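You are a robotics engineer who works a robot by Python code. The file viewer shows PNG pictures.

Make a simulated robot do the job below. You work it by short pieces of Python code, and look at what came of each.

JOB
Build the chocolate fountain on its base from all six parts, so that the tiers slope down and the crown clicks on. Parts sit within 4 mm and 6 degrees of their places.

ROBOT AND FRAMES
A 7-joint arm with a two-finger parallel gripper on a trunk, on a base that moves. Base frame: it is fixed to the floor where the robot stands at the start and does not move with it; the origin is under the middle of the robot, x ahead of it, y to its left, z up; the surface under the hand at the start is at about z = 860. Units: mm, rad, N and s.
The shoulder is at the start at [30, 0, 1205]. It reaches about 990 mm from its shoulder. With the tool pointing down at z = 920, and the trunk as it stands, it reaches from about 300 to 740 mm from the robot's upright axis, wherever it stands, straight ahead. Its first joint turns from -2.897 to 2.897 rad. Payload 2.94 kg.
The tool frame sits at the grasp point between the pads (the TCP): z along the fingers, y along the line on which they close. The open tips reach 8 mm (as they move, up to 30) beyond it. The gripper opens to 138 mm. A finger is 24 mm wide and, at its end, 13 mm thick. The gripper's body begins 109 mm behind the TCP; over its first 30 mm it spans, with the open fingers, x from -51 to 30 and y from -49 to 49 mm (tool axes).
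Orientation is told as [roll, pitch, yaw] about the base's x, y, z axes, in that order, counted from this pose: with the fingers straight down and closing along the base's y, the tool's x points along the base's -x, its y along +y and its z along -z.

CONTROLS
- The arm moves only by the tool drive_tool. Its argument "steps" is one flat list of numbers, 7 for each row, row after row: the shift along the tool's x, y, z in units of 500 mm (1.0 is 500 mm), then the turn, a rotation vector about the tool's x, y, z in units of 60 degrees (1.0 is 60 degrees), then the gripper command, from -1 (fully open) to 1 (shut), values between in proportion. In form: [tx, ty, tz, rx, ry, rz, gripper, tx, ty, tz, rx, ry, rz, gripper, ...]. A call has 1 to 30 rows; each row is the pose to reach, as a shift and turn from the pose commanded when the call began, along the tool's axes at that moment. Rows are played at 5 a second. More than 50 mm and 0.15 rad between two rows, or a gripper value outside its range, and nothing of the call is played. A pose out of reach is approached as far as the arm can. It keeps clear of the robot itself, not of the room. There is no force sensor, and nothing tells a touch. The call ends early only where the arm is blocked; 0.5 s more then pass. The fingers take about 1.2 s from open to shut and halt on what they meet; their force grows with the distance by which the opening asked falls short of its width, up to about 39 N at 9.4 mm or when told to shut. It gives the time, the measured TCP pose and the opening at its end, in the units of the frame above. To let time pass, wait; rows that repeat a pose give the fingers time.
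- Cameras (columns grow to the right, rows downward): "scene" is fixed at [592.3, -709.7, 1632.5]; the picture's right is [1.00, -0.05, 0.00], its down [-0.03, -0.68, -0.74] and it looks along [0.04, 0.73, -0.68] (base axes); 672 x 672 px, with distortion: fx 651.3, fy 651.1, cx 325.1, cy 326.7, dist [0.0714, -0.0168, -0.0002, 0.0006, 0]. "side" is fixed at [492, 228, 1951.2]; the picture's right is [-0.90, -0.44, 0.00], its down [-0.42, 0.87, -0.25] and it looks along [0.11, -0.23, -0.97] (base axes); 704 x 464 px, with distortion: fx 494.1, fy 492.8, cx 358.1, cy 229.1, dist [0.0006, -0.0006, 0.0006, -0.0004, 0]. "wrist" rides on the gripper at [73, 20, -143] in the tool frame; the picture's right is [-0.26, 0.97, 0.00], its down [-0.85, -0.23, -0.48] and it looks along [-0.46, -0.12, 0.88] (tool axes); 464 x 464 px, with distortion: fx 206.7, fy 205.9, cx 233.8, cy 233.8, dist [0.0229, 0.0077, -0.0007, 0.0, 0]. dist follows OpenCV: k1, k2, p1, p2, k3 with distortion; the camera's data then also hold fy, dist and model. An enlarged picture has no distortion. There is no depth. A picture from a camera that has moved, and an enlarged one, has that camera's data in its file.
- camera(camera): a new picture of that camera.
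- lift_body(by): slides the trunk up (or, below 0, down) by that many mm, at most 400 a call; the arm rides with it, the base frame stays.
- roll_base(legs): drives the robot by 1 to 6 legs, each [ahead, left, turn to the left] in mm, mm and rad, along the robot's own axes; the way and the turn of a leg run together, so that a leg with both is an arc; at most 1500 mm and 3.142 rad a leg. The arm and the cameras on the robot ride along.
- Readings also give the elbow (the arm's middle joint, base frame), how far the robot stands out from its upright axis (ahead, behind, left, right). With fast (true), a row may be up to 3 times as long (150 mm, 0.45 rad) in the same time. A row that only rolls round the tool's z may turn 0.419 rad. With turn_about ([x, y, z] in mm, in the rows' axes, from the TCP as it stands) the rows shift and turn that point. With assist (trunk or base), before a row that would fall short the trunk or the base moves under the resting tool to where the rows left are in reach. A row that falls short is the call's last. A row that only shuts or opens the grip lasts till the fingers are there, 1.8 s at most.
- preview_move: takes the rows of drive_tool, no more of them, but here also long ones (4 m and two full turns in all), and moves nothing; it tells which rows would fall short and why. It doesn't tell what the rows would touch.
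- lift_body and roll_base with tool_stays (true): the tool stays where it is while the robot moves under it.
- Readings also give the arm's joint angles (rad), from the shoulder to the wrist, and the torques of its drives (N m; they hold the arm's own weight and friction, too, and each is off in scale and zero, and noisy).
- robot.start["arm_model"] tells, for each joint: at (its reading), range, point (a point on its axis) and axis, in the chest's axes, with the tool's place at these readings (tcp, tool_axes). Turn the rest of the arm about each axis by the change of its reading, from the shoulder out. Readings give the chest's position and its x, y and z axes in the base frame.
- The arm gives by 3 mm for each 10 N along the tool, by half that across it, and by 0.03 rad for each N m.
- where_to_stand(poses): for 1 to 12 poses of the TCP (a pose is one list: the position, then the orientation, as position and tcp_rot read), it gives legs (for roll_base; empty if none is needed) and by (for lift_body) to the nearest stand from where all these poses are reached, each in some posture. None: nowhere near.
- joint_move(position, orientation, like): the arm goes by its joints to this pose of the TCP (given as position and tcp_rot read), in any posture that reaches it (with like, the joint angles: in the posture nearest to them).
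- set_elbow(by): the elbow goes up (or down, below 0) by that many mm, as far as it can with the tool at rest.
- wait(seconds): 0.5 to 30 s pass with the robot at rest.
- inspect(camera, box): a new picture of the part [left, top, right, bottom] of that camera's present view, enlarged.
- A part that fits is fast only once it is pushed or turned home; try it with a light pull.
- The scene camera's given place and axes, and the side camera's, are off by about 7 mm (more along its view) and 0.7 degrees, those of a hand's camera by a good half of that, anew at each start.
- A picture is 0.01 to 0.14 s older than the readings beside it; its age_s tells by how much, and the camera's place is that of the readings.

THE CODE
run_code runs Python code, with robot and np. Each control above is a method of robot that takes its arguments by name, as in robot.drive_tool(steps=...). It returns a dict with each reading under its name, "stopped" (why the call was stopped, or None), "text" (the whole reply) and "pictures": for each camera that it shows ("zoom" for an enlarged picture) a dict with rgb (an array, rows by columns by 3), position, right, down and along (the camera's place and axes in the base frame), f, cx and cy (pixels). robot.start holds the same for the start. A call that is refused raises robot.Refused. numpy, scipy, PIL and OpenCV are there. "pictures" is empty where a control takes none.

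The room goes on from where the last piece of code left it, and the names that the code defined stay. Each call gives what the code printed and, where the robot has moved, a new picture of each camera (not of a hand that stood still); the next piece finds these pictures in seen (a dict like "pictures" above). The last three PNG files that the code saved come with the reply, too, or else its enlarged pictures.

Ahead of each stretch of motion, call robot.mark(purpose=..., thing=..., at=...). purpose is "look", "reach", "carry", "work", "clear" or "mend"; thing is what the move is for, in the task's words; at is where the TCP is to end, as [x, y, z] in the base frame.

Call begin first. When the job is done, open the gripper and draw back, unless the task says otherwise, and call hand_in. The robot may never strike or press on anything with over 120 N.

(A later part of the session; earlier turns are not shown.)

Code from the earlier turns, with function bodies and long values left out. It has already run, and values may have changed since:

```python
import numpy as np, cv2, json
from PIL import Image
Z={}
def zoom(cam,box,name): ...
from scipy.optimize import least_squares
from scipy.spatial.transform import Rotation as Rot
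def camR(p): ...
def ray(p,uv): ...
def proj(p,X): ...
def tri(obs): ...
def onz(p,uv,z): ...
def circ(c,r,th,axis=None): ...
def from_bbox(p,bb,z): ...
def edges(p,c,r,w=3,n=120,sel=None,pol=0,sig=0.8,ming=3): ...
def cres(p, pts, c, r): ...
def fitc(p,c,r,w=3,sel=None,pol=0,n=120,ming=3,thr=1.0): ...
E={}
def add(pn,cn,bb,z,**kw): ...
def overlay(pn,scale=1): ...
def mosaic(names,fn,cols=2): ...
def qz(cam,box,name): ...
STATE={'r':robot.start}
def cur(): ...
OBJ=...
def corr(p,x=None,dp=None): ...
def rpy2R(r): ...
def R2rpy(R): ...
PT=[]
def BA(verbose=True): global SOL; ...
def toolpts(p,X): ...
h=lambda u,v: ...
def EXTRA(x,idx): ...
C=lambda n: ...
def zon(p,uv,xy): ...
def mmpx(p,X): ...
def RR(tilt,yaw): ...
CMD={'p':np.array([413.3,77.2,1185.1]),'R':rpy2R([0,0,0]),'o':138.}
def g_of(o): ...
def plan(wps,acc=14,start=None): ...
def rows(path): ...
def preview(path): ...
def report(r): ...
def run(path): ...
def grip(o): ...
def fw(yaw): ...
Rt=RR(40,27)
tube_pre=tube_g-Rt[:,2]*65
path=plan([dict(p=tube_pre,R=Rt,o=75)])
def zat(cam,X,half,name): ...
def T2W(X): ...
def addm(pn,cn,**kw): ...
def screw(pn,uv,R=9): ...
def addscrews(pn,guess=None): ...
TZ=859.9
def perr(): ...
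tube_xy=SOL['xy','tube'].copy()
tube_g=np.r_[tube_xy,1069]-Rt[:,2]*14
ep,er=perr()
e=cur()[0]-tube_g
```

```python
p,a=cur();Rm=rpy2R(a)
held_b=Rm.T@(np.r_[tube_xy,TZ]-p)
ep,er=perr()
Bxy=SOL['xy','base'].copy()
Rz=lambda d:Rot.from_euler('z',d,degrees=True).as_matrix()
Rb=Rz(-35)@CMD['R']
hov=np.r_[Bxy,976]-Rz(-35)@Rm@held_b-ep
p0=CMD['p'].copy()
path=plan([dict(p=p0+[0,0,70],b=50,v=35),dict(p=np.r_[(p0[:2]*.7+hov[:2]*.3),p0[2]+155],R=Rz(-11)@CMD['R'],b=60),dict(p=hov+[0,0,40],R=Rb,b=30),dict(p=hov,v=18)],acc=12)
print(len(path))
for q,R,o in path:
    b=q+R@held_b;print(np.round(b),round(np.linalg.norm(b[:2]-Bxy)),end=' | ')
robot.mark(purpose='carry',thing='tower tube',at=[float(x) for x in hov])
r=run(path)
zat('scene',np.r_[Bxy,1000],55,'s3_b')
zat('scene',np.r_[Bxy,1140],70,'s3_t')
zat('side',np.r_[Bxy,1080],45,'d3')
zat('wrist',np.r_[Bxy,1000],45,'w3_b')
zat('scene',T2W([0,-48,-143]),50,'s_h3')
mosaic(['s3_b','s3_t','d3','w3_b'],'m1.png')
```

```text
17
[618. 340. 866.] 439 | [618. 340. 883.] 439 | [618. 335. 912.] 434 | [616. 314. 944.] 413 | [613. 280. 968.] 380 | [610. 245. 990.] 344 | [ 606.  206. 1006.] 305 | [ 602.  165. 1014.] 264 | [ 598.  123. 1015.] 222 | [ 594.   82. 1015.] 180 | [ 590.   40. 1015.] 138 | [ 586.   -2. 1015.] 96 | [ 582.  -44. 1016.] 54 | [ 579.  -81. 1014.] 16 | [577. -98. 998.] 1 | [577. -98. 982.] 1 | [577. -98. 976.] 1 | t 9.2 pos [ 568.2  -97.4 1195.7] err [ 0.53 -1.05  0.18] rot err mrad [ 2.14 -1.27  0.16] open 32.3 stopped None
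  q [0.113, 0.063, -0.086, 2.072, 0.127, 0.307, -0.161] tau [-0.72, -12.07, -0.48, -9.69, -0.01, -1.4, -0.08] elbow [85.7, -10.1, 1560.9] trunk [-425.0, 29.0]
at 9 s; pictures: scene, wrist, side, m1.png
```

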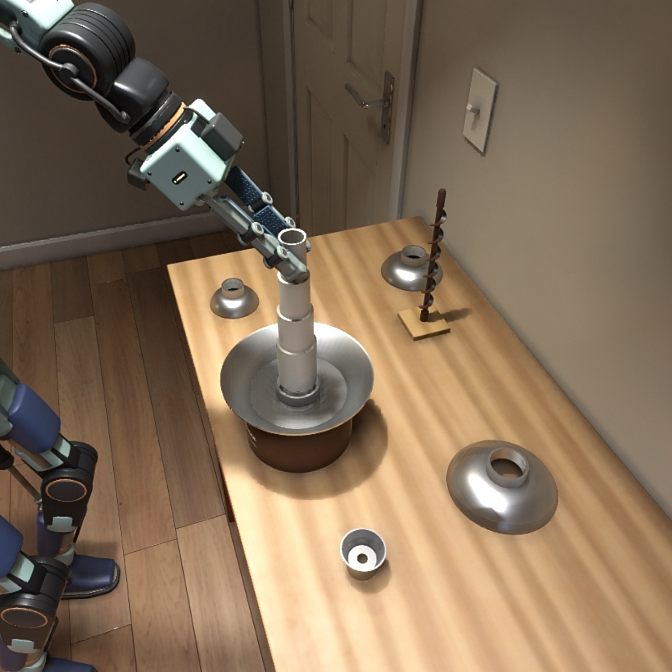

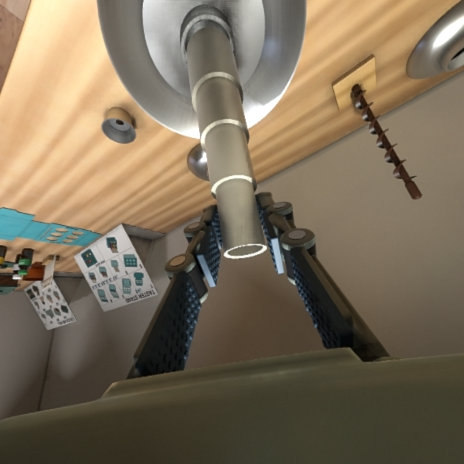

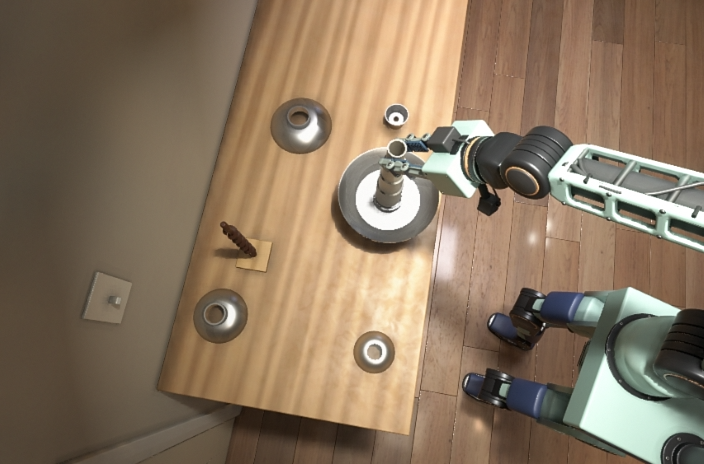

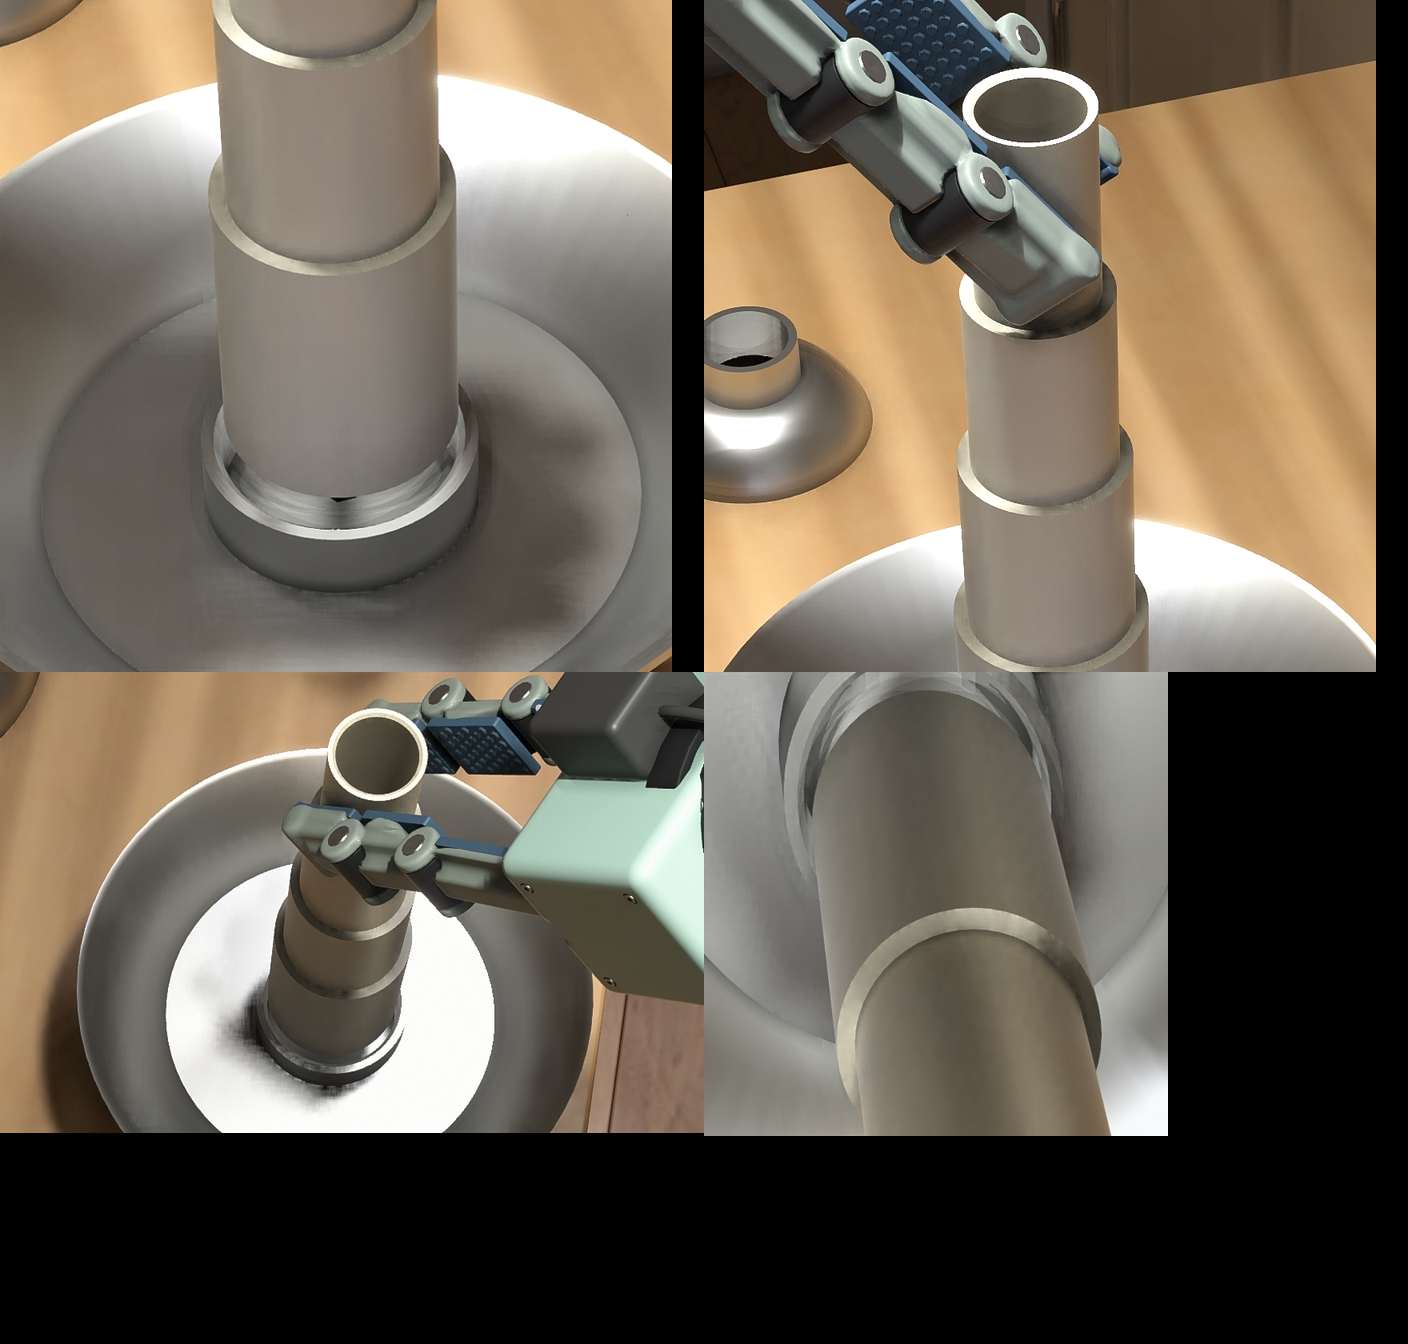

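```python
def cres3(p,pts,c,r,ax):
    d=ray(p,pts);t=((c-p['position'])@ax)/(d@ax);X=p['position']+d*t[:,None]-c
    X/=np.linalg.norm(X,axis=1)[:,None];T=np.cross(ax,X)
    u=proj(p,c+r*X);t=proj(p,c+r*X+.01*T)-u;t/=np.linalg.norm(t,axis=1)[:,None]
    return (pts-u)[:,0]*t[:,1]-(pts-u)[:,1]*t[:,0]
def edges3(p,c,r,ax,w,sel,pol,ming,n=120):
    global circ
    c0=circ
    try:
        circ=lambda c_,r_,th:c0(c_,r_,th,ax)
        return edges(p,c,r,w,n,sel,pol,ming=ming)
    finally: circ=c0
def fitpart(specs,X0,t0=(0,0),ws=(7,3,2),tprior=None,zprior=None,show='m1.png'):
    """specs: (pic,h,r,sel,pol[,ming]); X = point on axis at h=0"""
    x=np.r_[X0,t0].astype(float)
    axf=lambda x:np.array([x[3],x[4],1e3])/np.linalg.norm([x[3],x[4],1e3])
    cams={s[0]:C(s[0]) for s in specs}
    for w in ws:
        ax=axf(x);PP=[edges3(cams[s[0]],x[:3]+ax*s[1],s[2],ax,w,s[3],s[4],s[5] if len(s)>5 else 2) for s in specs]
        def f(x,sep=False):
            ax=axf(x);o=[cres3(cams[s[0]],P,x[:3]+ax*s[1],s[2],ax) if len(P) else np.zeros(0) for s,P in zip(specs,PP)]
            if sep: return o
            if tprior: o.append((x[3:]-t0)/tprior)
            if zprior: o.append([(x[2]-X0[2])/zprior])
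            return np.concatenate(o)
        x=least_squares(f,x,loss='cauchy',f_scale=.5 if w<5 else 1.5).x
    ims={}
    for s,P,e in zip(specs,PP,f(x,True)):
        k=abs(e)<1;print('  ',s[:3],'n',k.sum(),len(e),'mean %.2f sd %.2f'%(e[k].mean(),e[k].std()) if k.any() else '')
        im=ims.setdefault(s[0],Z[s[0]]['rgb'].copy())
        for q,kk in zip(P,k): cv2.circle(im,tuple(int(round(v)) for v in q),1,(255,0,0) if kk else (0,0,255),-1)
    if show: mosaic(list(ims.values()),show)
    print('origin',x[:3],'lean mrad',x[3:]);return x[:3],axf(x)
dn=[(0,180)]
p,a=cur()
X,ax=fitpart([('s3_t',235,16,None,-1),('d3',235,16,None,-1),('s3_t',125,23,dn,-1),('s3_b',70,26.5,dn,0),('s3_b',0,26.5,[(30,150)],0),('d3',70,26.5,[(40,170)],-1),('d3',125,23,[(40,170)],-1)],p+rpy2R(a)@held_b)
print('pred',p+rpy2R(a)@held_b,'base',Bxy)
X2,ax2=fitpart([('w3_b',70,26.5,[(200,340)],-1),('w3_b',0,26.5,[(220,320)],0)],X,ax[:2]*1e3,tprior=.1,zprior=.01,show=None)
addscrews('s_h3')
```

```text
('s3_t', 235, 16) n 120 120 mean -0.09 sd 0.15
   ('d3', 235, 16) n 119 119 mean -0.03 sd 0.16
   ('s3_t', 125, 23) n 43 44 mean 0.11 sd 0.23
   ('s3_b', 70, 26.5) n 56 60 mean 0.06 sd 0.18
   ('s3_b', 0, 26.5) n 32 35 mean -0.01 sd 0.18
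   ('d3', 70, 26.5) n 15 15 mean 0.17 sd 0.11
   ('d3', 125, 23) n 16 16 mean 0.10 sd 0.09
origin [576.53 -97.   976.18] lean mrad [-2.65 -8.07]
pred [577.86 -98.25 976.  ] base [575.88 -97.3 ]
   ('w3_b', 70, 26.5) n 35 36 mean 0.00 sd 0.13
   ('w3_b', 0, 26.5) n 35 35 mean -0.05 sd 0.23
origin [577.94 -96.28 976.18] lean mrad [-0.65 -8.07]
sc1 [131.58 310.87] [118.99 307.83] [-12.59  -3.05]
sc2 [319.01 152.5 ] [305.64 149.25] [-13.37  -3.25]
sc3 [343.35 509.79] [331.34 506.73] [-12.01  -3.06]
sc4 [531.66 362.67] [519.05 359.45] [-12.61  -3.22]
at 9 s; pictures: m1.png
```

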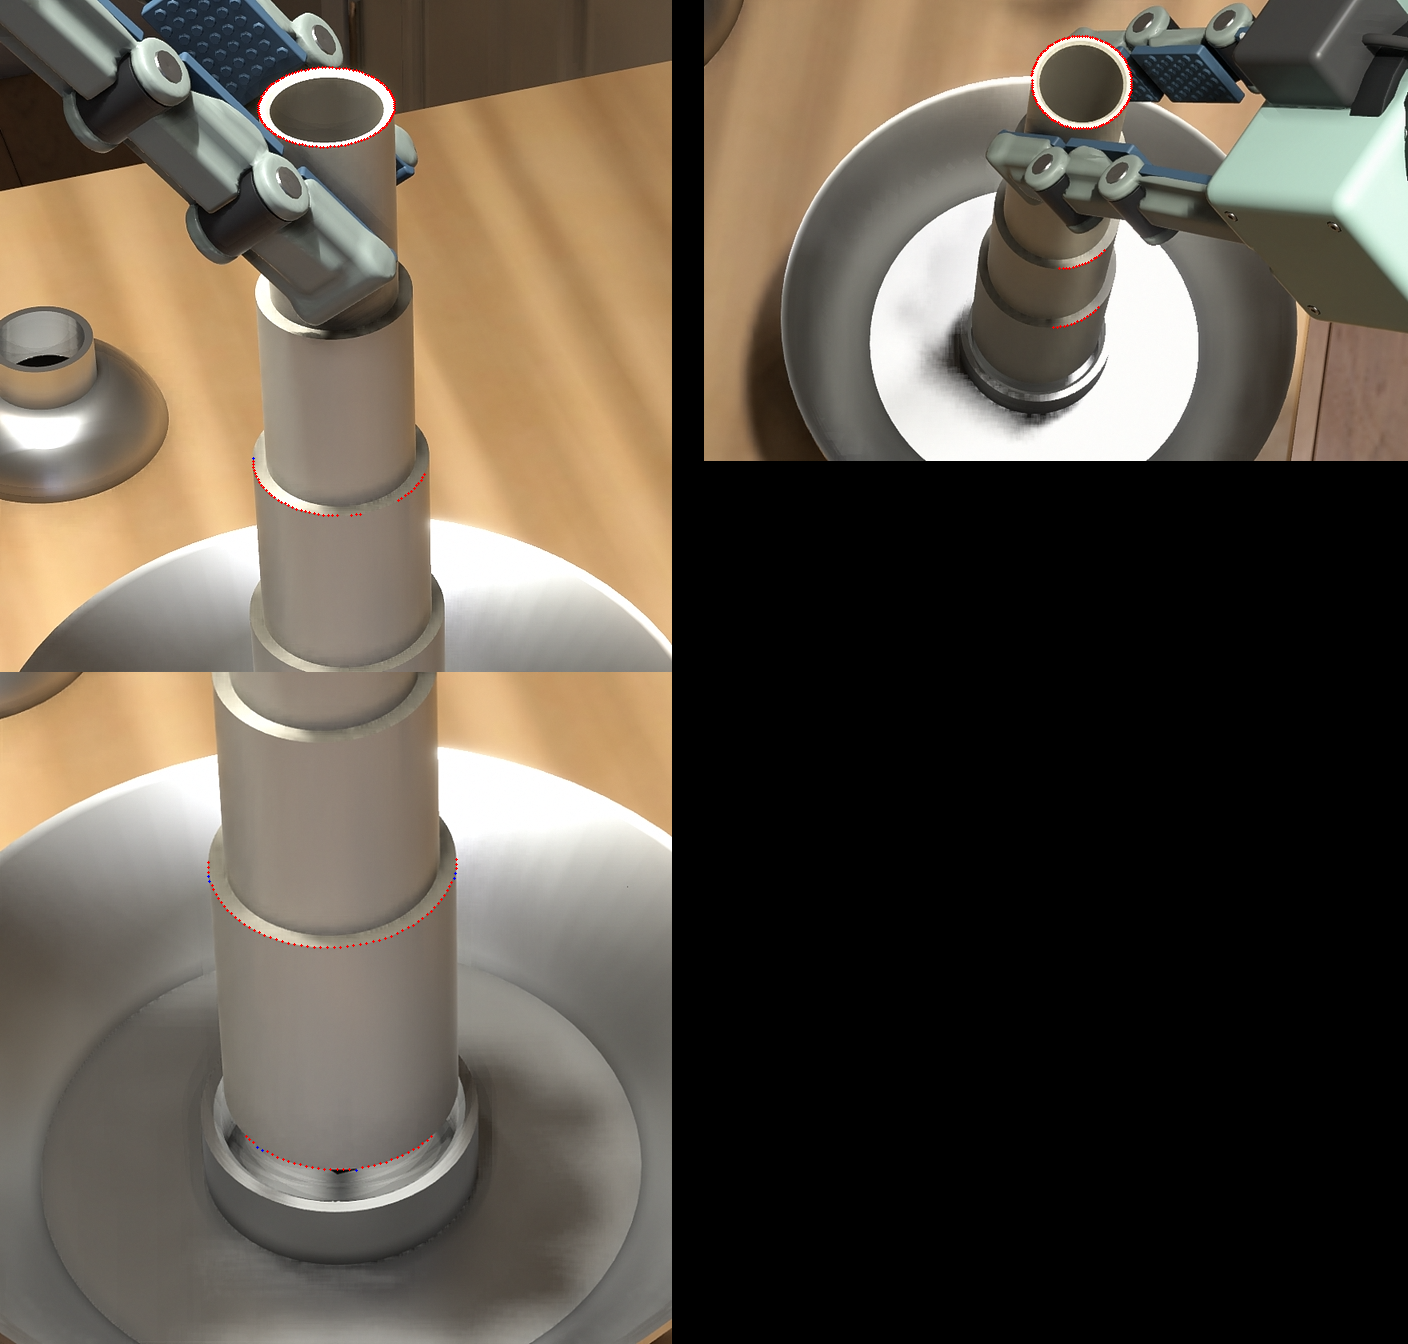

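```python
def fix_pose(X,ax,Xt,axt=np.array([0,0,1.])):
    """commanded pose which brings the held part's point X / axis ax to Xt / axt"""
    D=Rot.from_rotvec(np.cross(ax,axt)).as_matrix()
    return np.array(Xt)+D@(CMD['p']-X),D@CMD['R']
FL=950.0
p1,R1=fix_pose(X,ax,np.r_[Bxy,970])
p2=p1+[0,0,FL-970-.3]
robot.mark(purpose='carry',thing='tower tube',at=[float(x) for x in p2])
r=run(plan([dict(p=p1,R=R1,v=4,b=2),dict(p=p2,v=6)],acc=4))
zat('scene',np.r_[Bxy,980],55,'s3_b')
zat('scene',np.r_[Bxy,1115],70,'s3_t')
zat('side',np.r_[Bxy,1070],45,'d3')
tubespec=[('s3_t',235,16,None,-1),('d3',235,16,None,-1),('s3_t',125,23,dn,-1),('s3_b',70,26.5,dn,0),('d3',70,26.5,[(40,170)],-1),('d3',125,23,[(40,170)],-1)]
X,ax=fitpart(tubespec,np.r_[Bxy,FL])
```

```text
t 10.9 pos [ 568.2  -94.6 1168.7] err [ 0.6   0.28 -0.35] rot err mrad [ 1.25 -1.66  0.45] open 32.3 stopped None
  q [0.11, 0.101, -0.079, 2.112, 0.122, 0.23, -0.155] tau [-0.49, -12.13, -0.53, -9.45, 0.05, -1.49, -0.08] elbow [99.8, -10.1, 1558.2] trunk [-425.0, 29.0]
   ('s3_t', 235, 16) n 120 120 mean -0.12 sd 0.14
   ('d3', 235, 16) n 116 118 mean -0.04 sd 0.13
   ('s3_t', 125, 23) n 41 41 mean 0.09 sd 0.24
   ('s3_b', 70, 26.5) n 59 60 mean 0.02 sd 0.19
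   ('d3', 70, 26.5) n 16 16 mean 0.15 sd 0.10
   ('d3', 125, 23) n 18 18 mean 0.12 sd 0.10
origin [576.73 -96.61 950.04] lean mrad [1.22 0.59]
at 11 s; pictures: scene, wrist, side, m1.png
```

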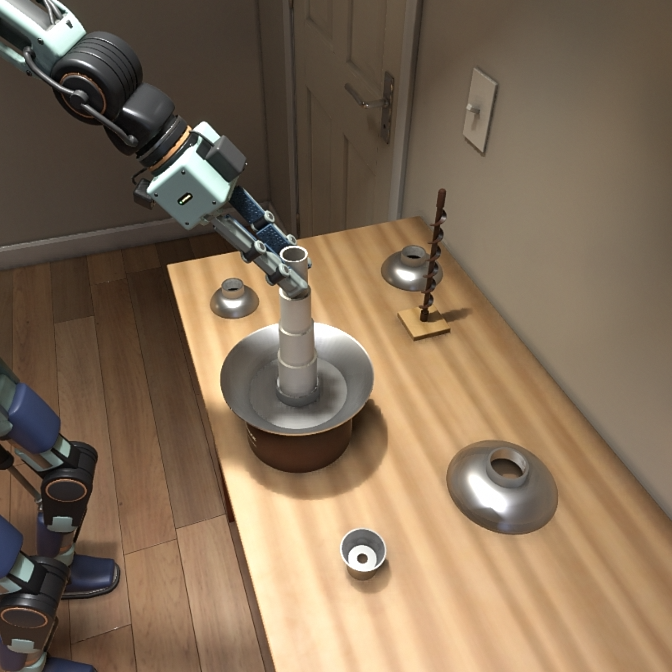

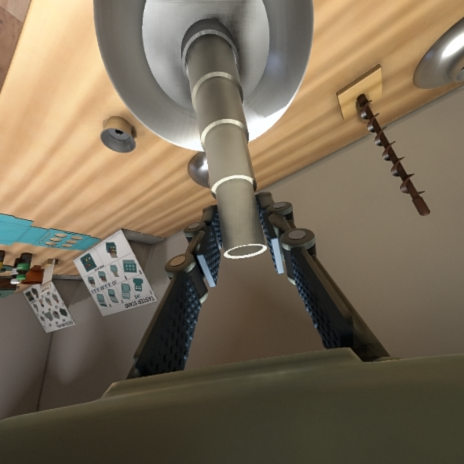

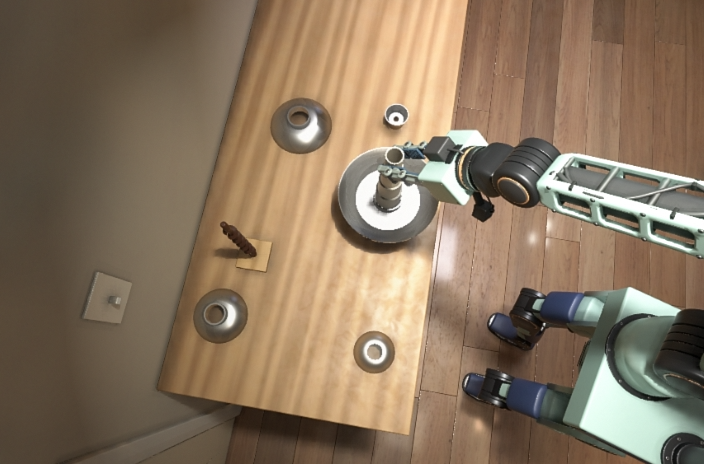

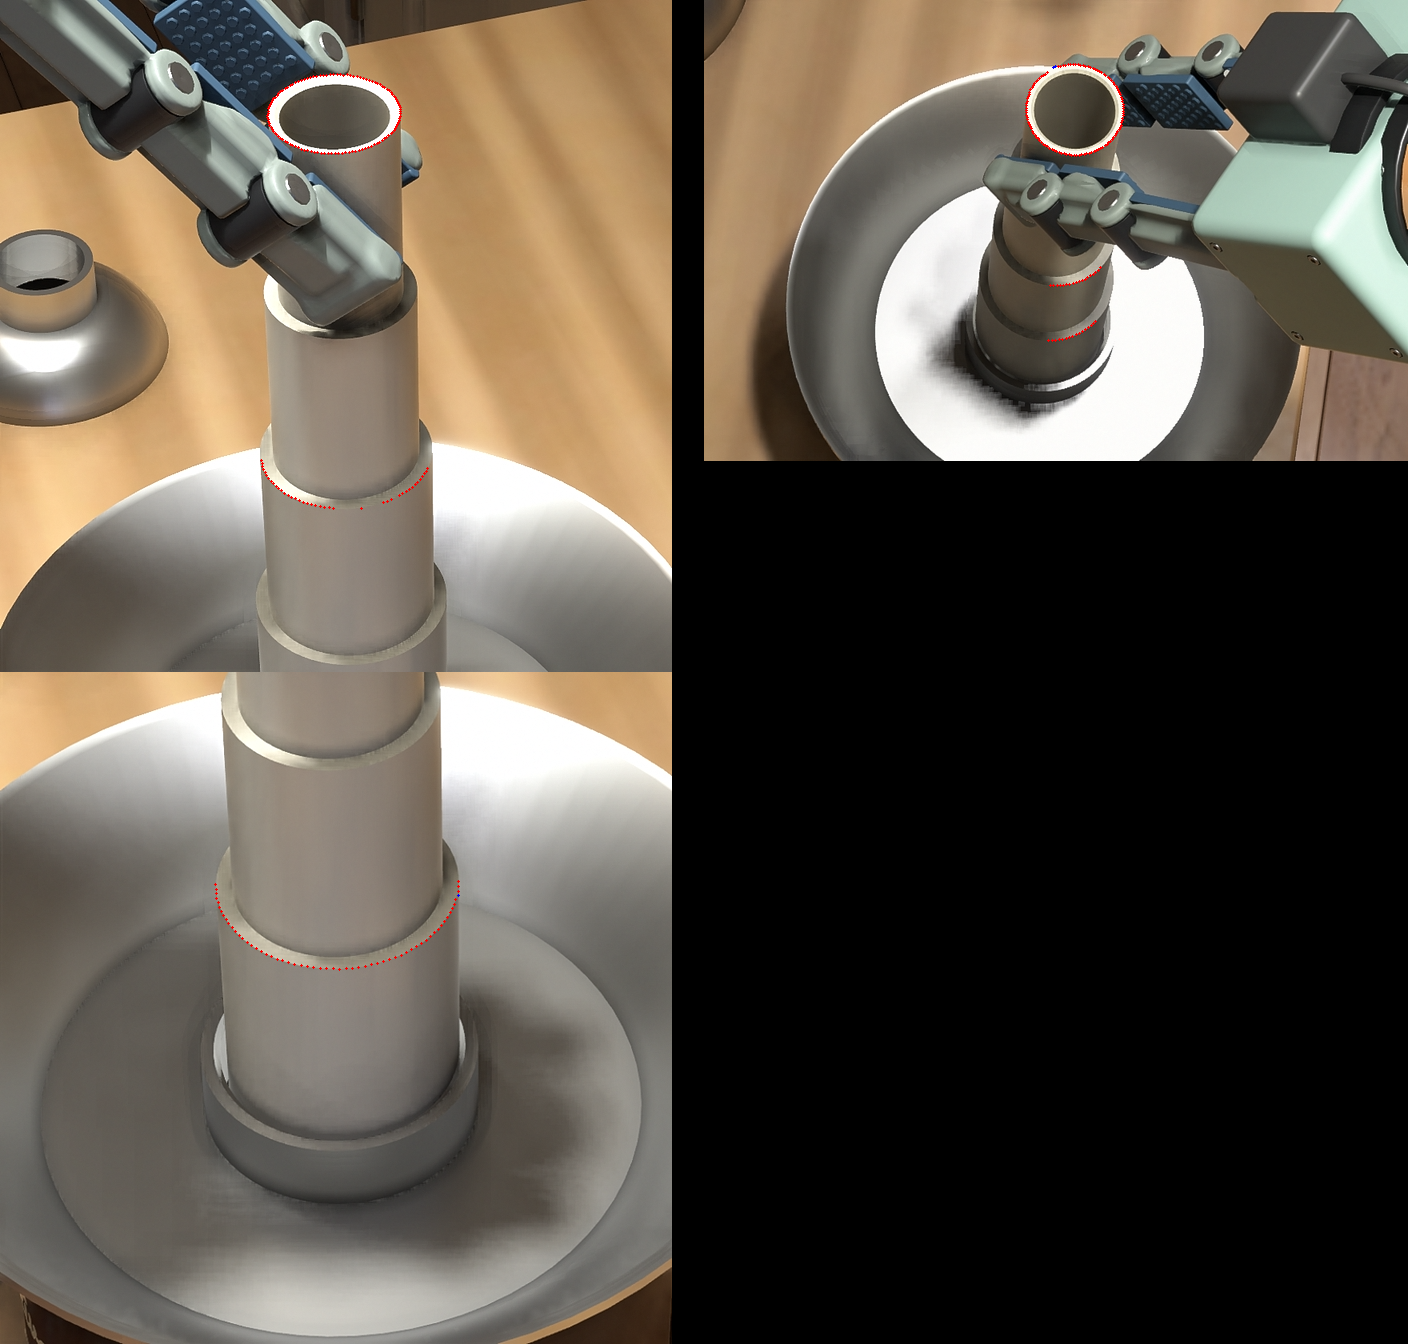

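```python
fitpart([('s3_b',0,68.92,[(-40,220)],0),('d3',0,68.92,[(-30,220)],0)],np.r_[Bxy,FL],tprior=.001,show=None)
print(SOL['xy','base'],SOL['zr','floor'])
zat('scene',T2W([0,-48,-143]),50,'s_h4');addscrews('s_h4')
zat('wrist',np.r_[SOL['xy','crown'],885],30,'w4_crown')
zat('wrist',[797.6,127.4,1000],70,'w4_aug')
addm('w4_crown','crown_o',w=6)
BA(1)
mosaic(['w4_crown','w4_aug'],'m1.png')
```

```text
('s3_b', 0, 68.92) n 82 83 mean -0.02 sd 0.18
   ('d3', 0, 68.92) n 59 59 mean -0.14 sd 0.17
origin [575.88 -97.19 949.85] lean mrad [0. 0.]
[575.88 -97.3 ] [950.06  68.92]
sc1 [142.24 307.44] [134.87 301.81] [-7.38 -5.63]
sc2 [325.15 158.26] [317.47 152.02] [-7.68 -6.24]
sc3 [345.61 497.05] [339.09 491.71] [-6.52 -5.34]
sc4 [529.24 358.11] [522.62 352.18] [-6.62 -5.94]
w4_crown crown_o shift [-0.83  0.94  0.  ] dD -0.39 sd 0.14 118 120
cost 153.66061251693318
('cam', 'scene') [ 0.53  1.56  5.43 -7.79 -0.88 -3.84] [0.5  0.69 0.64 0.87 0.65 0.78]
('cam', 'side') [-0.53  2.69  0.19  6.31 -0.21 -6.39] [0.34 0.4  0.86 0.49 0.46 0.75]
('cam', 'wrist') [ 4.15  3.58  6.69 -4.32  2.64  8.88] [0.64 1.02 0.7  0.19 0.33 0.53]
('xy', 'base') [576.3  -97.39] [0.44 0.3 ]
('zr', 'floor') z 949.71 D 137.88 [0.68 0.12]
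('xy', 'tube') [616.87 340.29] [0.43 0.35]
('zr', 'tube_o') z 1094.44 D 32.02 [0.65 0.07]
('xy', 'crown') [ 650.81 -312.41] [0.59 0.41]
('zr', 'crown_o') z 899.44 D 55.96 [0.71 0.04]
('zr', 'crown_i') z 899.46 D 51.87 [0.71 0.07]
('zr', 'crown_f') z 876.47 D 35.00 [0.72 0.07]
('xy', 'large') [ 853.75 -203.61] [0.6  0.45]
('zr', 'large_i') z 909.54 D 46.85 [0.7  0.08]
('zr', 'large_r') z 859.85 D 149.98 [0.74 0.09]
('xy', 'mid') [799.5  279.15] [0.49 0.41]
('zr', 'mid_i') z 905.48 D 39.87 [0.72 0.07]
('zr', 'mid_r') z 859.62 D 119.97 [0.76 0.08]
('xy', 'small') [462.8  201.37] [0.37 0.3 ]
('zr', 'small_i') z 901.48 D 32.88 [0.71 0.07]
('zr', 'small_r') z 859.54 D 89.98 [0.73 0.06]
('zr', 'ring_ch') z 967.50 D 57.06 [0.67 0.05]
('zr', 'st3') z 1039.46 D 39.06 [0.67 0.08]
('zr', 'st2') z 984.46 D 46.03 [0.69 0.07]
('zr', 'st1') z 929.50 D 53.04 [0.7  0.04]
('zr', 'tube_b') z 859.45 D 52.94 [0.77 0.21]
('dp', (np.float64(413.0), np.float64(77.4), np.float64(1185.3))) [-0.16  1.18  1.03  0.39 -0.46  0.04] [0.78 0.55 0.72 0.34 0.28 0.26]
('dp', (np.float64(570.5), np.float64(318.5), np.float64(1128.9))) [ 0.27 -0.51 -0.74  0.09  0.35 -1.08] [0.6  0.6  0.75 0.3  0.32 0.3 ]
('dp', (np.float64(568.2), np.float64(-94.6), np.float64(1168.7))) [-0.35 -0.67  0.28  0.14  0.07  0.54] [0.85 0.77 0.92 0.27 0.28 0.29]
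('pt', 'tp-1') [ 11.78 -69.26   7.1 ] [0.15 0.19 0.69]
('pt', 'tm-1') [-12.07 -69.39   7.06] [0.16 0.19 0.68]
('pt', 'bp-1') [ 11.81 -70.36 -25.19] [0.15 0.21 0.68]
('pt', 'bm-1') [-11.87 -70.58 -25.16] [0.17 0.2  0.67]
('pt', 'tp1') [12.   69.25  7.19] [0.11 0.15 0.65]
('pt', 'tm1') [-12.26  69.19   7.15] [0.15 0.16 0.66]
('pt', 'bp1') [ 12.02  70.51 -25.21] [0.1  0.15 0.65]
('pt', 'bm1') [-11.95  70.79 -25.09] [0.15 0.18 0.66]
('pt', 'sc1') [  20.95  -48.82 -164.94] [0.05 0.44 0.63]
('pt', 'sc2') [ -20.95  -48.82 -164.95] [0.05 0.44 0.63]
('pt', 'sc3') [  20.95  -48.87 -123.06] [0.05 0.43 0.64]
('pt', 'sc4') [ -20.95  -48.87 -123.06] [0.05 0.43 0.64]
('dp', (np.float64(568.2), np.float64(-97.4), np.float64(1195.7))) [ 0.   -0.43 -0.18 -0.69  0.01  0.09] [0.97 0.88 0.97 0.29 0.32 0.27]
at 11 s; pictures: m1.png
```

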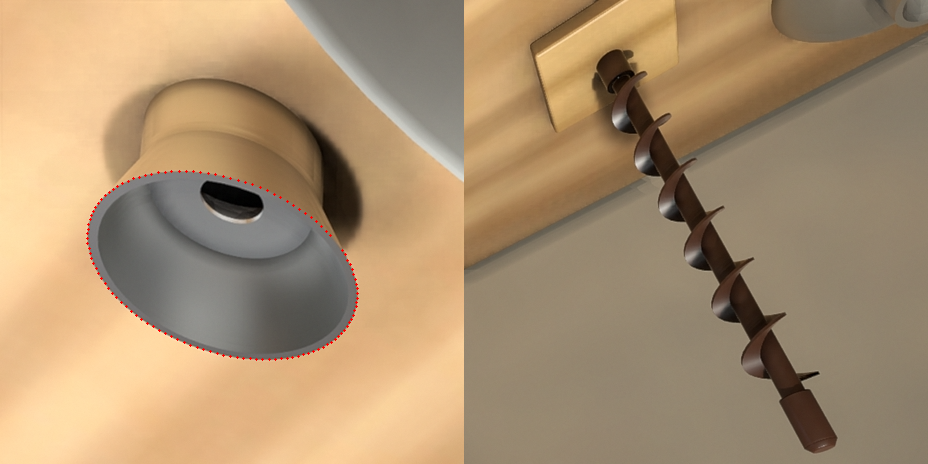

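```python
Bxy=SOL['xy','base'].copy();FL=SOL['zr','floor'][0];TZ=859.6
A=tri([(C('s_augt'),(362,111)),(C('d_auger'),(226,108.5))])[0];print('auger top',A)
Ra=RR(30,0)
aug_g=A-9*fw(0)+[0,0,12.5]
aug_pre=aug_g-Ra[:,2]*42
p0=CMD['p'].copy();z0=CMD['R'][:,2].copy()
back=p0-z0*75
robot.mark(purpose='clear',thing='tower tube',at=[float(x) for x in back])
r=run(grip(58))
path=plan([dict(p=back,b=30,v=30),dict(p=np.array([600,20,1240.]),R=RR(35,-4),o=45,b=60),dict(p=aug_pre-Ra[:,2]*25,R=Ra,o=40,b=20),dict(p=aug_pre,v=20)],acc=12)
for q,R,o in path: print(np.round(q+R@[12,0,29]),end=' ')
robot.mark(purpose='reach',thing='auger',at=[float(x) for x in aug_pre])
r=run(path)
zat('wrist',A-[0,0,12],40,'w5_t')
zat('wrist',np.r_[A[:2],885],20,'w5_b')
zat('scene',A+[0,0,10],45,'s5_t')
zat('scene',T2W([0,-48,-143]),45,'s_h5')
mosaic(['w5_t','w5_b','s5_t','s_h5'],'m1.png')
```

```text
auger top [ 797.74  127.38 1129.25]
t 11.7 pos [ 568.3  -94.7 1168.8] err [ 0.7   0.18 -0.25] rot err mrad [ 1.25 -1.66  0.45] open 58.1 stopped None
  q [0.11, 0.103, -0.079, 2.11, 0.122, 0.23, -0.155] tau [-0.62, -11.34, -0.77, -7.88, 0.05, -1.16, -0.12] elbow [99.8, -10.1, 1558.2] trunk [-425.0, 29.0]
[ 573.  -96. 1143.] [ 563.  -94. 1156.] [ 546.  -92. 1176.] [ 542.  -72. 1198.] [ 564.  -40. 1202.] [ 588.   -8. 1205.] [ 615.   21. 1204.] [ 645.   47. 1199.] [ 677.   69. 1191.] [ 709.   92. 1182.] [ 738.  113. 1174.] [ 760.  126. 1165.] [ 769.  127. 1152.] [ 772.  127. 1147.] t 15.9 pos [ 768.4  126.  1177.2] err [ 0.66 -1.38 -0.93] rot err mrad [-3.47  1.6  -2.  ] open 40.3 stopped None
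  q [-0.372, 0.752, -0.319, 1.035, 0.155, 0.866, 0.122] tau [-0.7, -21.98, -3.06, -8.61, -0.17, -0.93, -0.13] elbow [286.0, 87.5, 1446.1] trunk [-425.0, 29.0]
at 16 s; pictures: scene, wrist, side, m1.png
```

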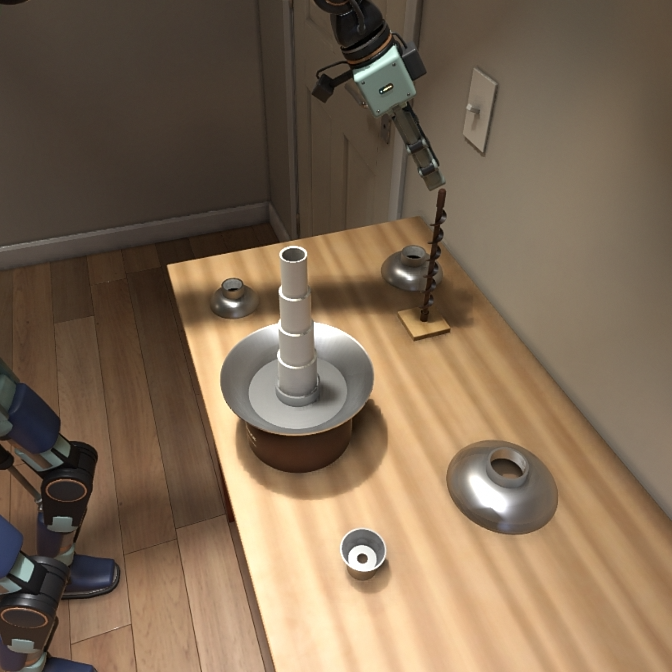

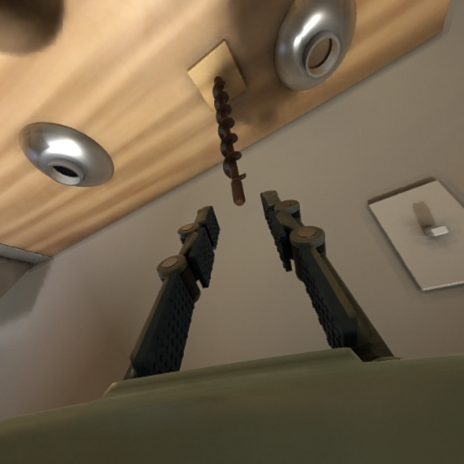

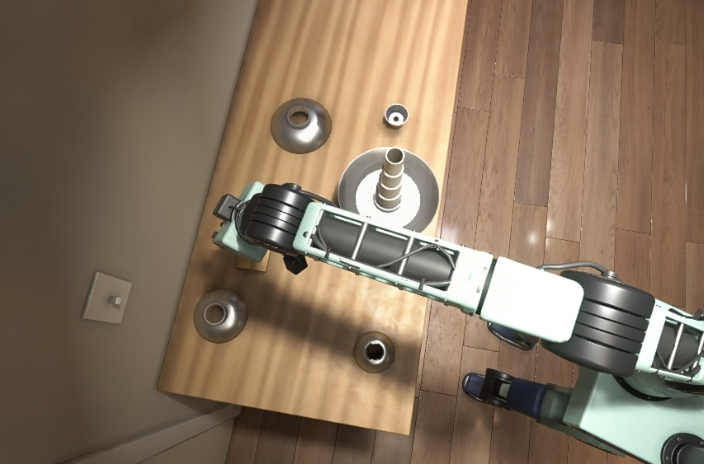

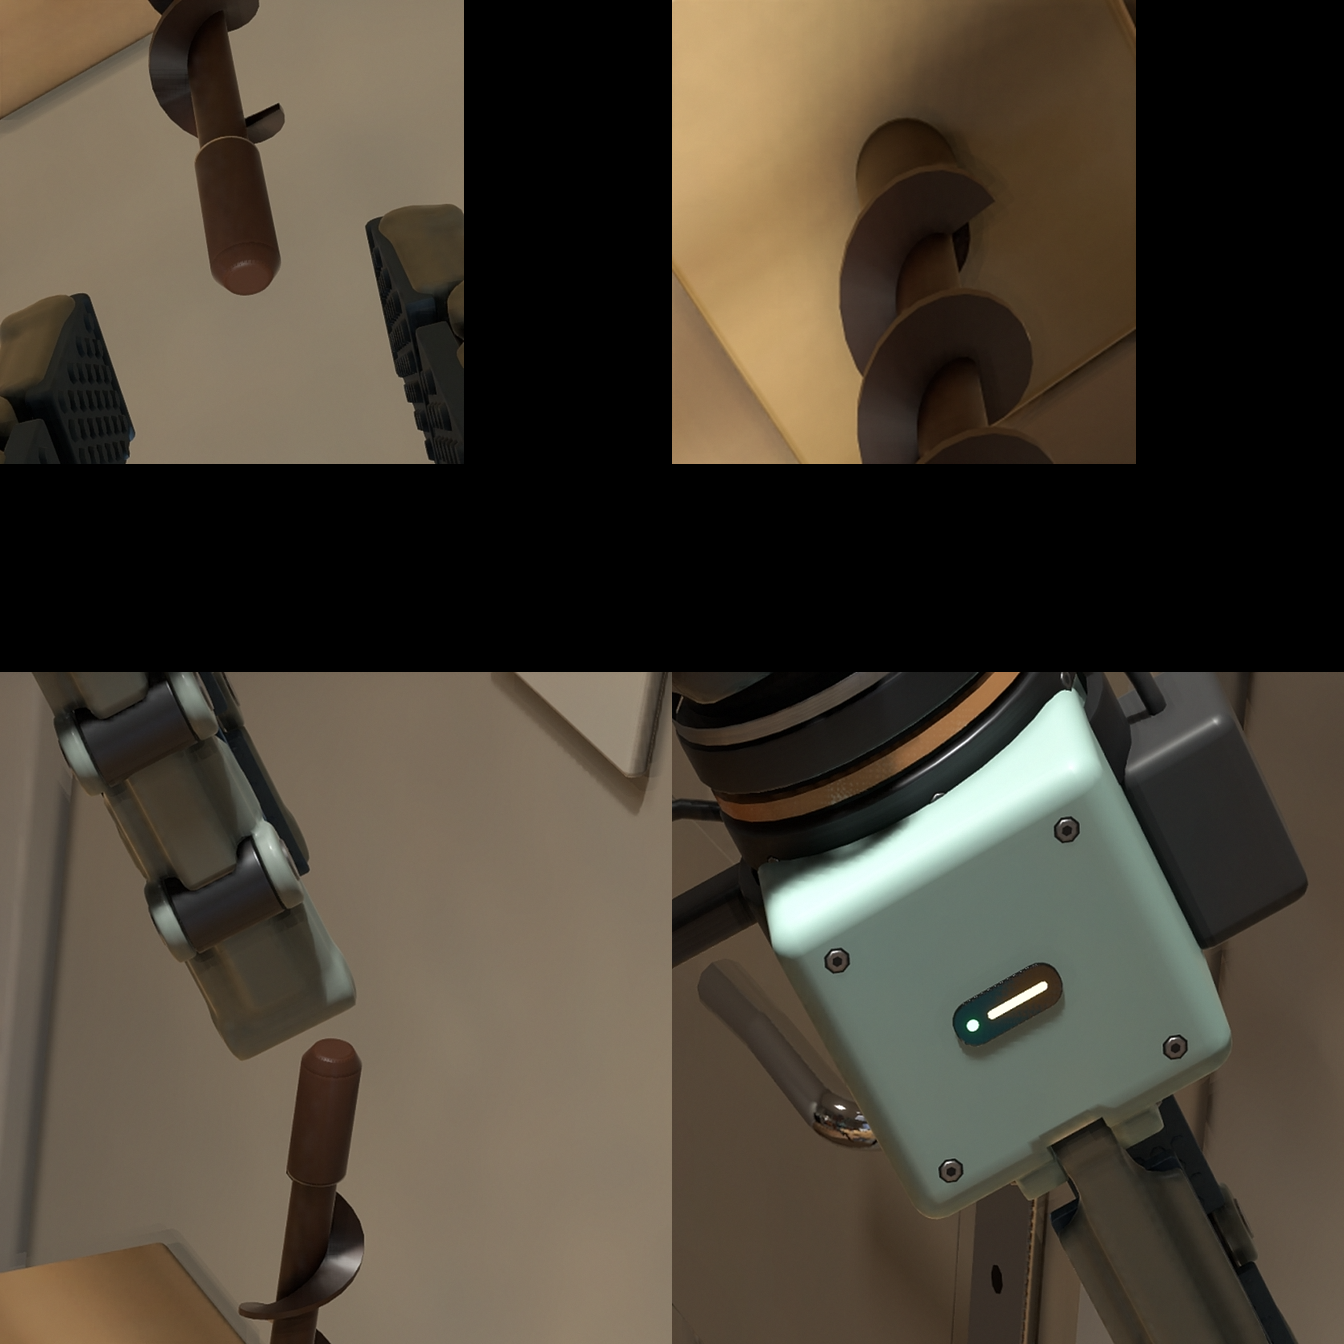

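```python
def W2T(X): p,a=cur();return (np.array(X,float)-p)@rpy2R(a)
def ony(pn,uv,y):
    q=C(pn);o=W2T(q['position']);d=ray(q,uv)[0]@rpy2R(cur()[1]);return o+d*(y-o[1])/d[1]
def onx(pn,uv,x):
    q=C(pn);o=W2T(q['position']);d=ray(q,uv)[0]@rpy2R(cur()[1]);return o+d*(x-o[0])/d[0]
print('tips',onx('w5_t',(89,294),12),onx('w5_t',(135,433),-12),onx('w5_t',(366,223),12))
A2,e=tri([(C('w5_t'),(247,277)),(C('s5_t'),(333,1052-672))]);print('cap top',A2,e,A)
addscrews('s_h5')
zat('scene',np.r_[Bxy,980],55,'s3_b')
zat('scene',np.r_[Bxy,1115],70,'s3_t')
zat('side',np.r_[Bxy,1070],45,'d3')
tubespec=[('s3_t',235,16,None,-1),('d3',235,16,None,0),('s3_t',180,19.5,dn,-1),('s3_t',125,23,dn,-1),('s3_b',70,26.5,dn,0),('d3',70,26.5,[(40,170)],0),('d3',125,23,[(40,170)],0),('d3',180,19.5,[(40,170)],0)]
TX,Tax=fitpart(tubespec,np.r_[Bxy,FL]);print(Bxy)
```

```text
tips [ 12.   -18.67  30.14] [-12.   -18.93  30.91] [12.   22.54 30.41]
cap top [ 798.05  128.18 1128.24] [0.2 0.2] [ 797.74  127.38 1129.25]
sc1 [164.05 290.64] [164.65 288.3 ] [ 0.6  -2.34]
sc2 [393.62 159.54] [394.39 157.18] [ 0.77 -2.36]
sc3 [278.15 500.66] [278.5  498.22] [ 0.35 -2.44]
sc4 [502.39 376.97] [502.95 374.68] [ 0.56 -2.28]
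   ('s3_t', 235, 16) n 120 120 mean -0.12 sd 0.12
   ('d3', 235, 16) n 112 119 mean -0.04 sd 0.15
   ('s3_t', 180, 19.5) n 50 53 mean -0.05 sd 0.20
   ('s3_t', 125, 23) n 50 50 mean 0.07 sd 0.17
   ('s3_b', 70, 26.5) n 58 60 mean -0.03 sd 0.13
   ('d3', 70, 26.5) n 41 41 mean 0.02 sd 0.11
   ('d3', 125, 23) n 42 42 mean 0.01 sd 0.12
   ('d3', 180, 19.5) n 41 42 mean 0.01 sd 0.11
origin [576.96 -96.85 949.53] lean mrad [ 0.09 -0.12]
[576.3  -97.39]
at 16 s; pictures: m1.png
```

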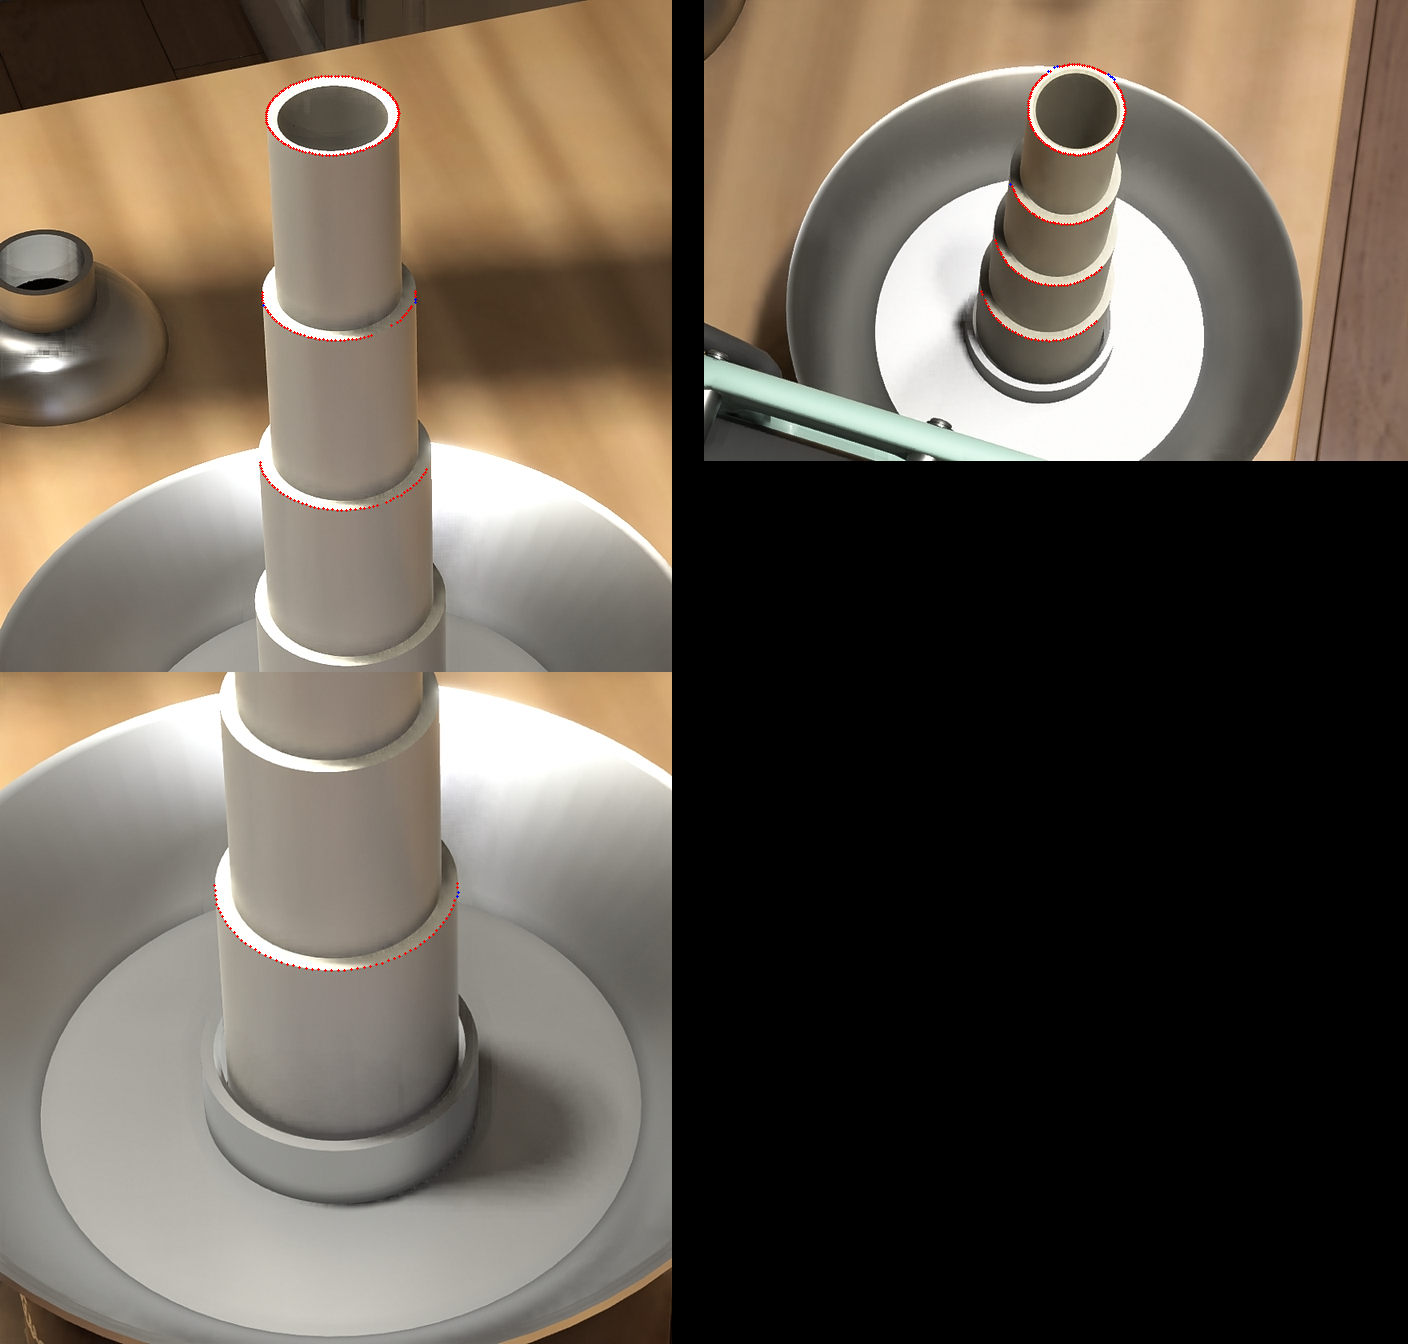

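```python
def inT(pn,X):
    p,a=Z[pn]['tcp'];return (np.array(X,float)-p)@rpy2R(a)
X,ax=fitpart([('w2_tube',235,16,None,-1),('w2_tube',180,19.5,[(200,340)],-1)],np.r_[tube_xy,TZ],tprior=3,ws=(10,4,2),show='m1.png')
print(X,tube_xy,inT('w2_tube',X+ax*209))
def onxp(pn,uv,x):
    p,a=Z[pn]['tcp'];R=rpy2R(a);q=C(pn);o=(q['position']-p)@R;d=ray(q,uv)[0]@R;return o+d*(x-o[0])/d[0]
print(onxp('w2_tube',(163,216),12),onxp('w2_tube',(274,186),12))
print(onxp('w1_tube',(756-672,306),12),onxp('w1_tube',(1053-672,232),12),onxp('w1_tube',(786-672,385),-12))
```

```text
('w2_tube', 235, 16) n 120 120 mean 0.01 sd 0.09
   ('w2_tube', 180, 19.5) n 33 34 mean -0.00 sd 0.11
origin [618.02 339.7  859.96] lean mrad [ 1.34 -7.46]
[618.02 339.7  859.96] [616.76 340.22] [-0.87 -2.17 14.66]
[ 12.   -17.72  27.42] [12.   14.72 29.  ]
[ 12.   -38.67  25.59] [12.  36.4 25. ] [-12.   -39.2   26.53]
at 16 s; pictures: m1.png
```

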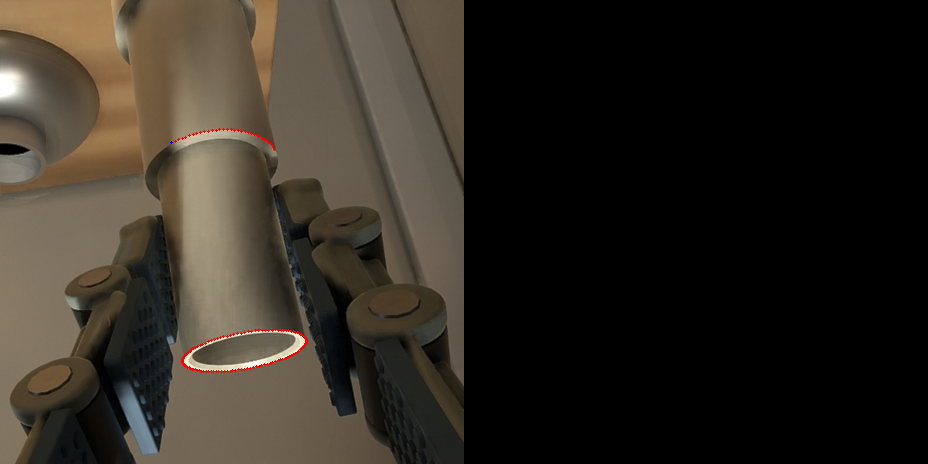

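```python
for n,p in Z.items():
    if p['cam']=='wrist':
        t,a=p['tcp'];R=rpy2R(a);print(n,(p['position']-t)@R,np.round(1e3*(camR(p)@R)[2]),np.round(1e3*(camR(p)@R)[0]),p['age_s'])
r=robot.camera(camera='wrist');print(r['text'])
qz('wrist',[150,140,330,320],'w5_f')
Image.fromarray(cv2.resize(Z['w5_f']['rgb'],None,fx=2,fy=2,interpolation=cv2.INTER_CUBIC)).save('m1.png')
```

```text
w_box [  72.18   20.47 -141.45] [-459. -127.  880.] [-262.  965.    2.] 0.055
w_base [  72.18   20.47 -141.45] [-459. -127.  880.] [-262.  965.    2.] 0.055
w_small [  72.18   20.47 -141.45] [-459. -127.  880.] [-262.  965.    2.] 0.055
w_mid [  72.18   20.47 -141.45] [-459. -127.  880.] [-262.  965.    2.] 0.055
w_large [  72.18   20.47 -141.45] [-459. -127.  880.] [-262.  965.    2.] 0.055
w_aug [  72.18   20.47 -141.45] [-459. -127.  880.] [-262.  965.    2.] 0.055
w_fl [  72.18   20.47 -141.45] [-459. -127.  880.] [-262.  965.    2.] 0.055
w_fr [  72.18   20.47 -141.45] [-459. -127.  880.] [-262.  965.    2.] 0.055
w1_tube [  72.59   19.28 -141.54] [-460. -127.  879.] [-262.  965.    2.] 0.03
w1_tubeb [  72.59   19.28 -141.54] [-460. -127.  879.] [-262.  965.    2.] 0.03
w1_mid [  72.59   19.28 -141.54] [-460. -127.  879.] [-262.  965.    2.] 0.03
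w2_tube [  72.07   18.56 -140.76] [-458. -127.  880.] [-263.  965.    2.] 0.049
w3_b [  72.78   21.13 -142.25] [-460. -125.  879.] [-261.  965.    0.] 0.037
w4_crown [  73.08   19.94 -141.52] [-459. -126.  879.] [-262.  965.    1.] 0.032
w4_aug [  73.08   19.94 -141.52] [-459. -126.  879.] [-262.  965.    1.] 0.032
w5_t [  73.14   21.73 -141.49] [-459. -123.  880.] [-262.  965.   -2.] 0.044
w5_b [  73.14   21.73 -141.49] [-459. -123.  880.] [-262.  965.   -2.] 0.044
taken
at 16 s; pictures: m1.png
```

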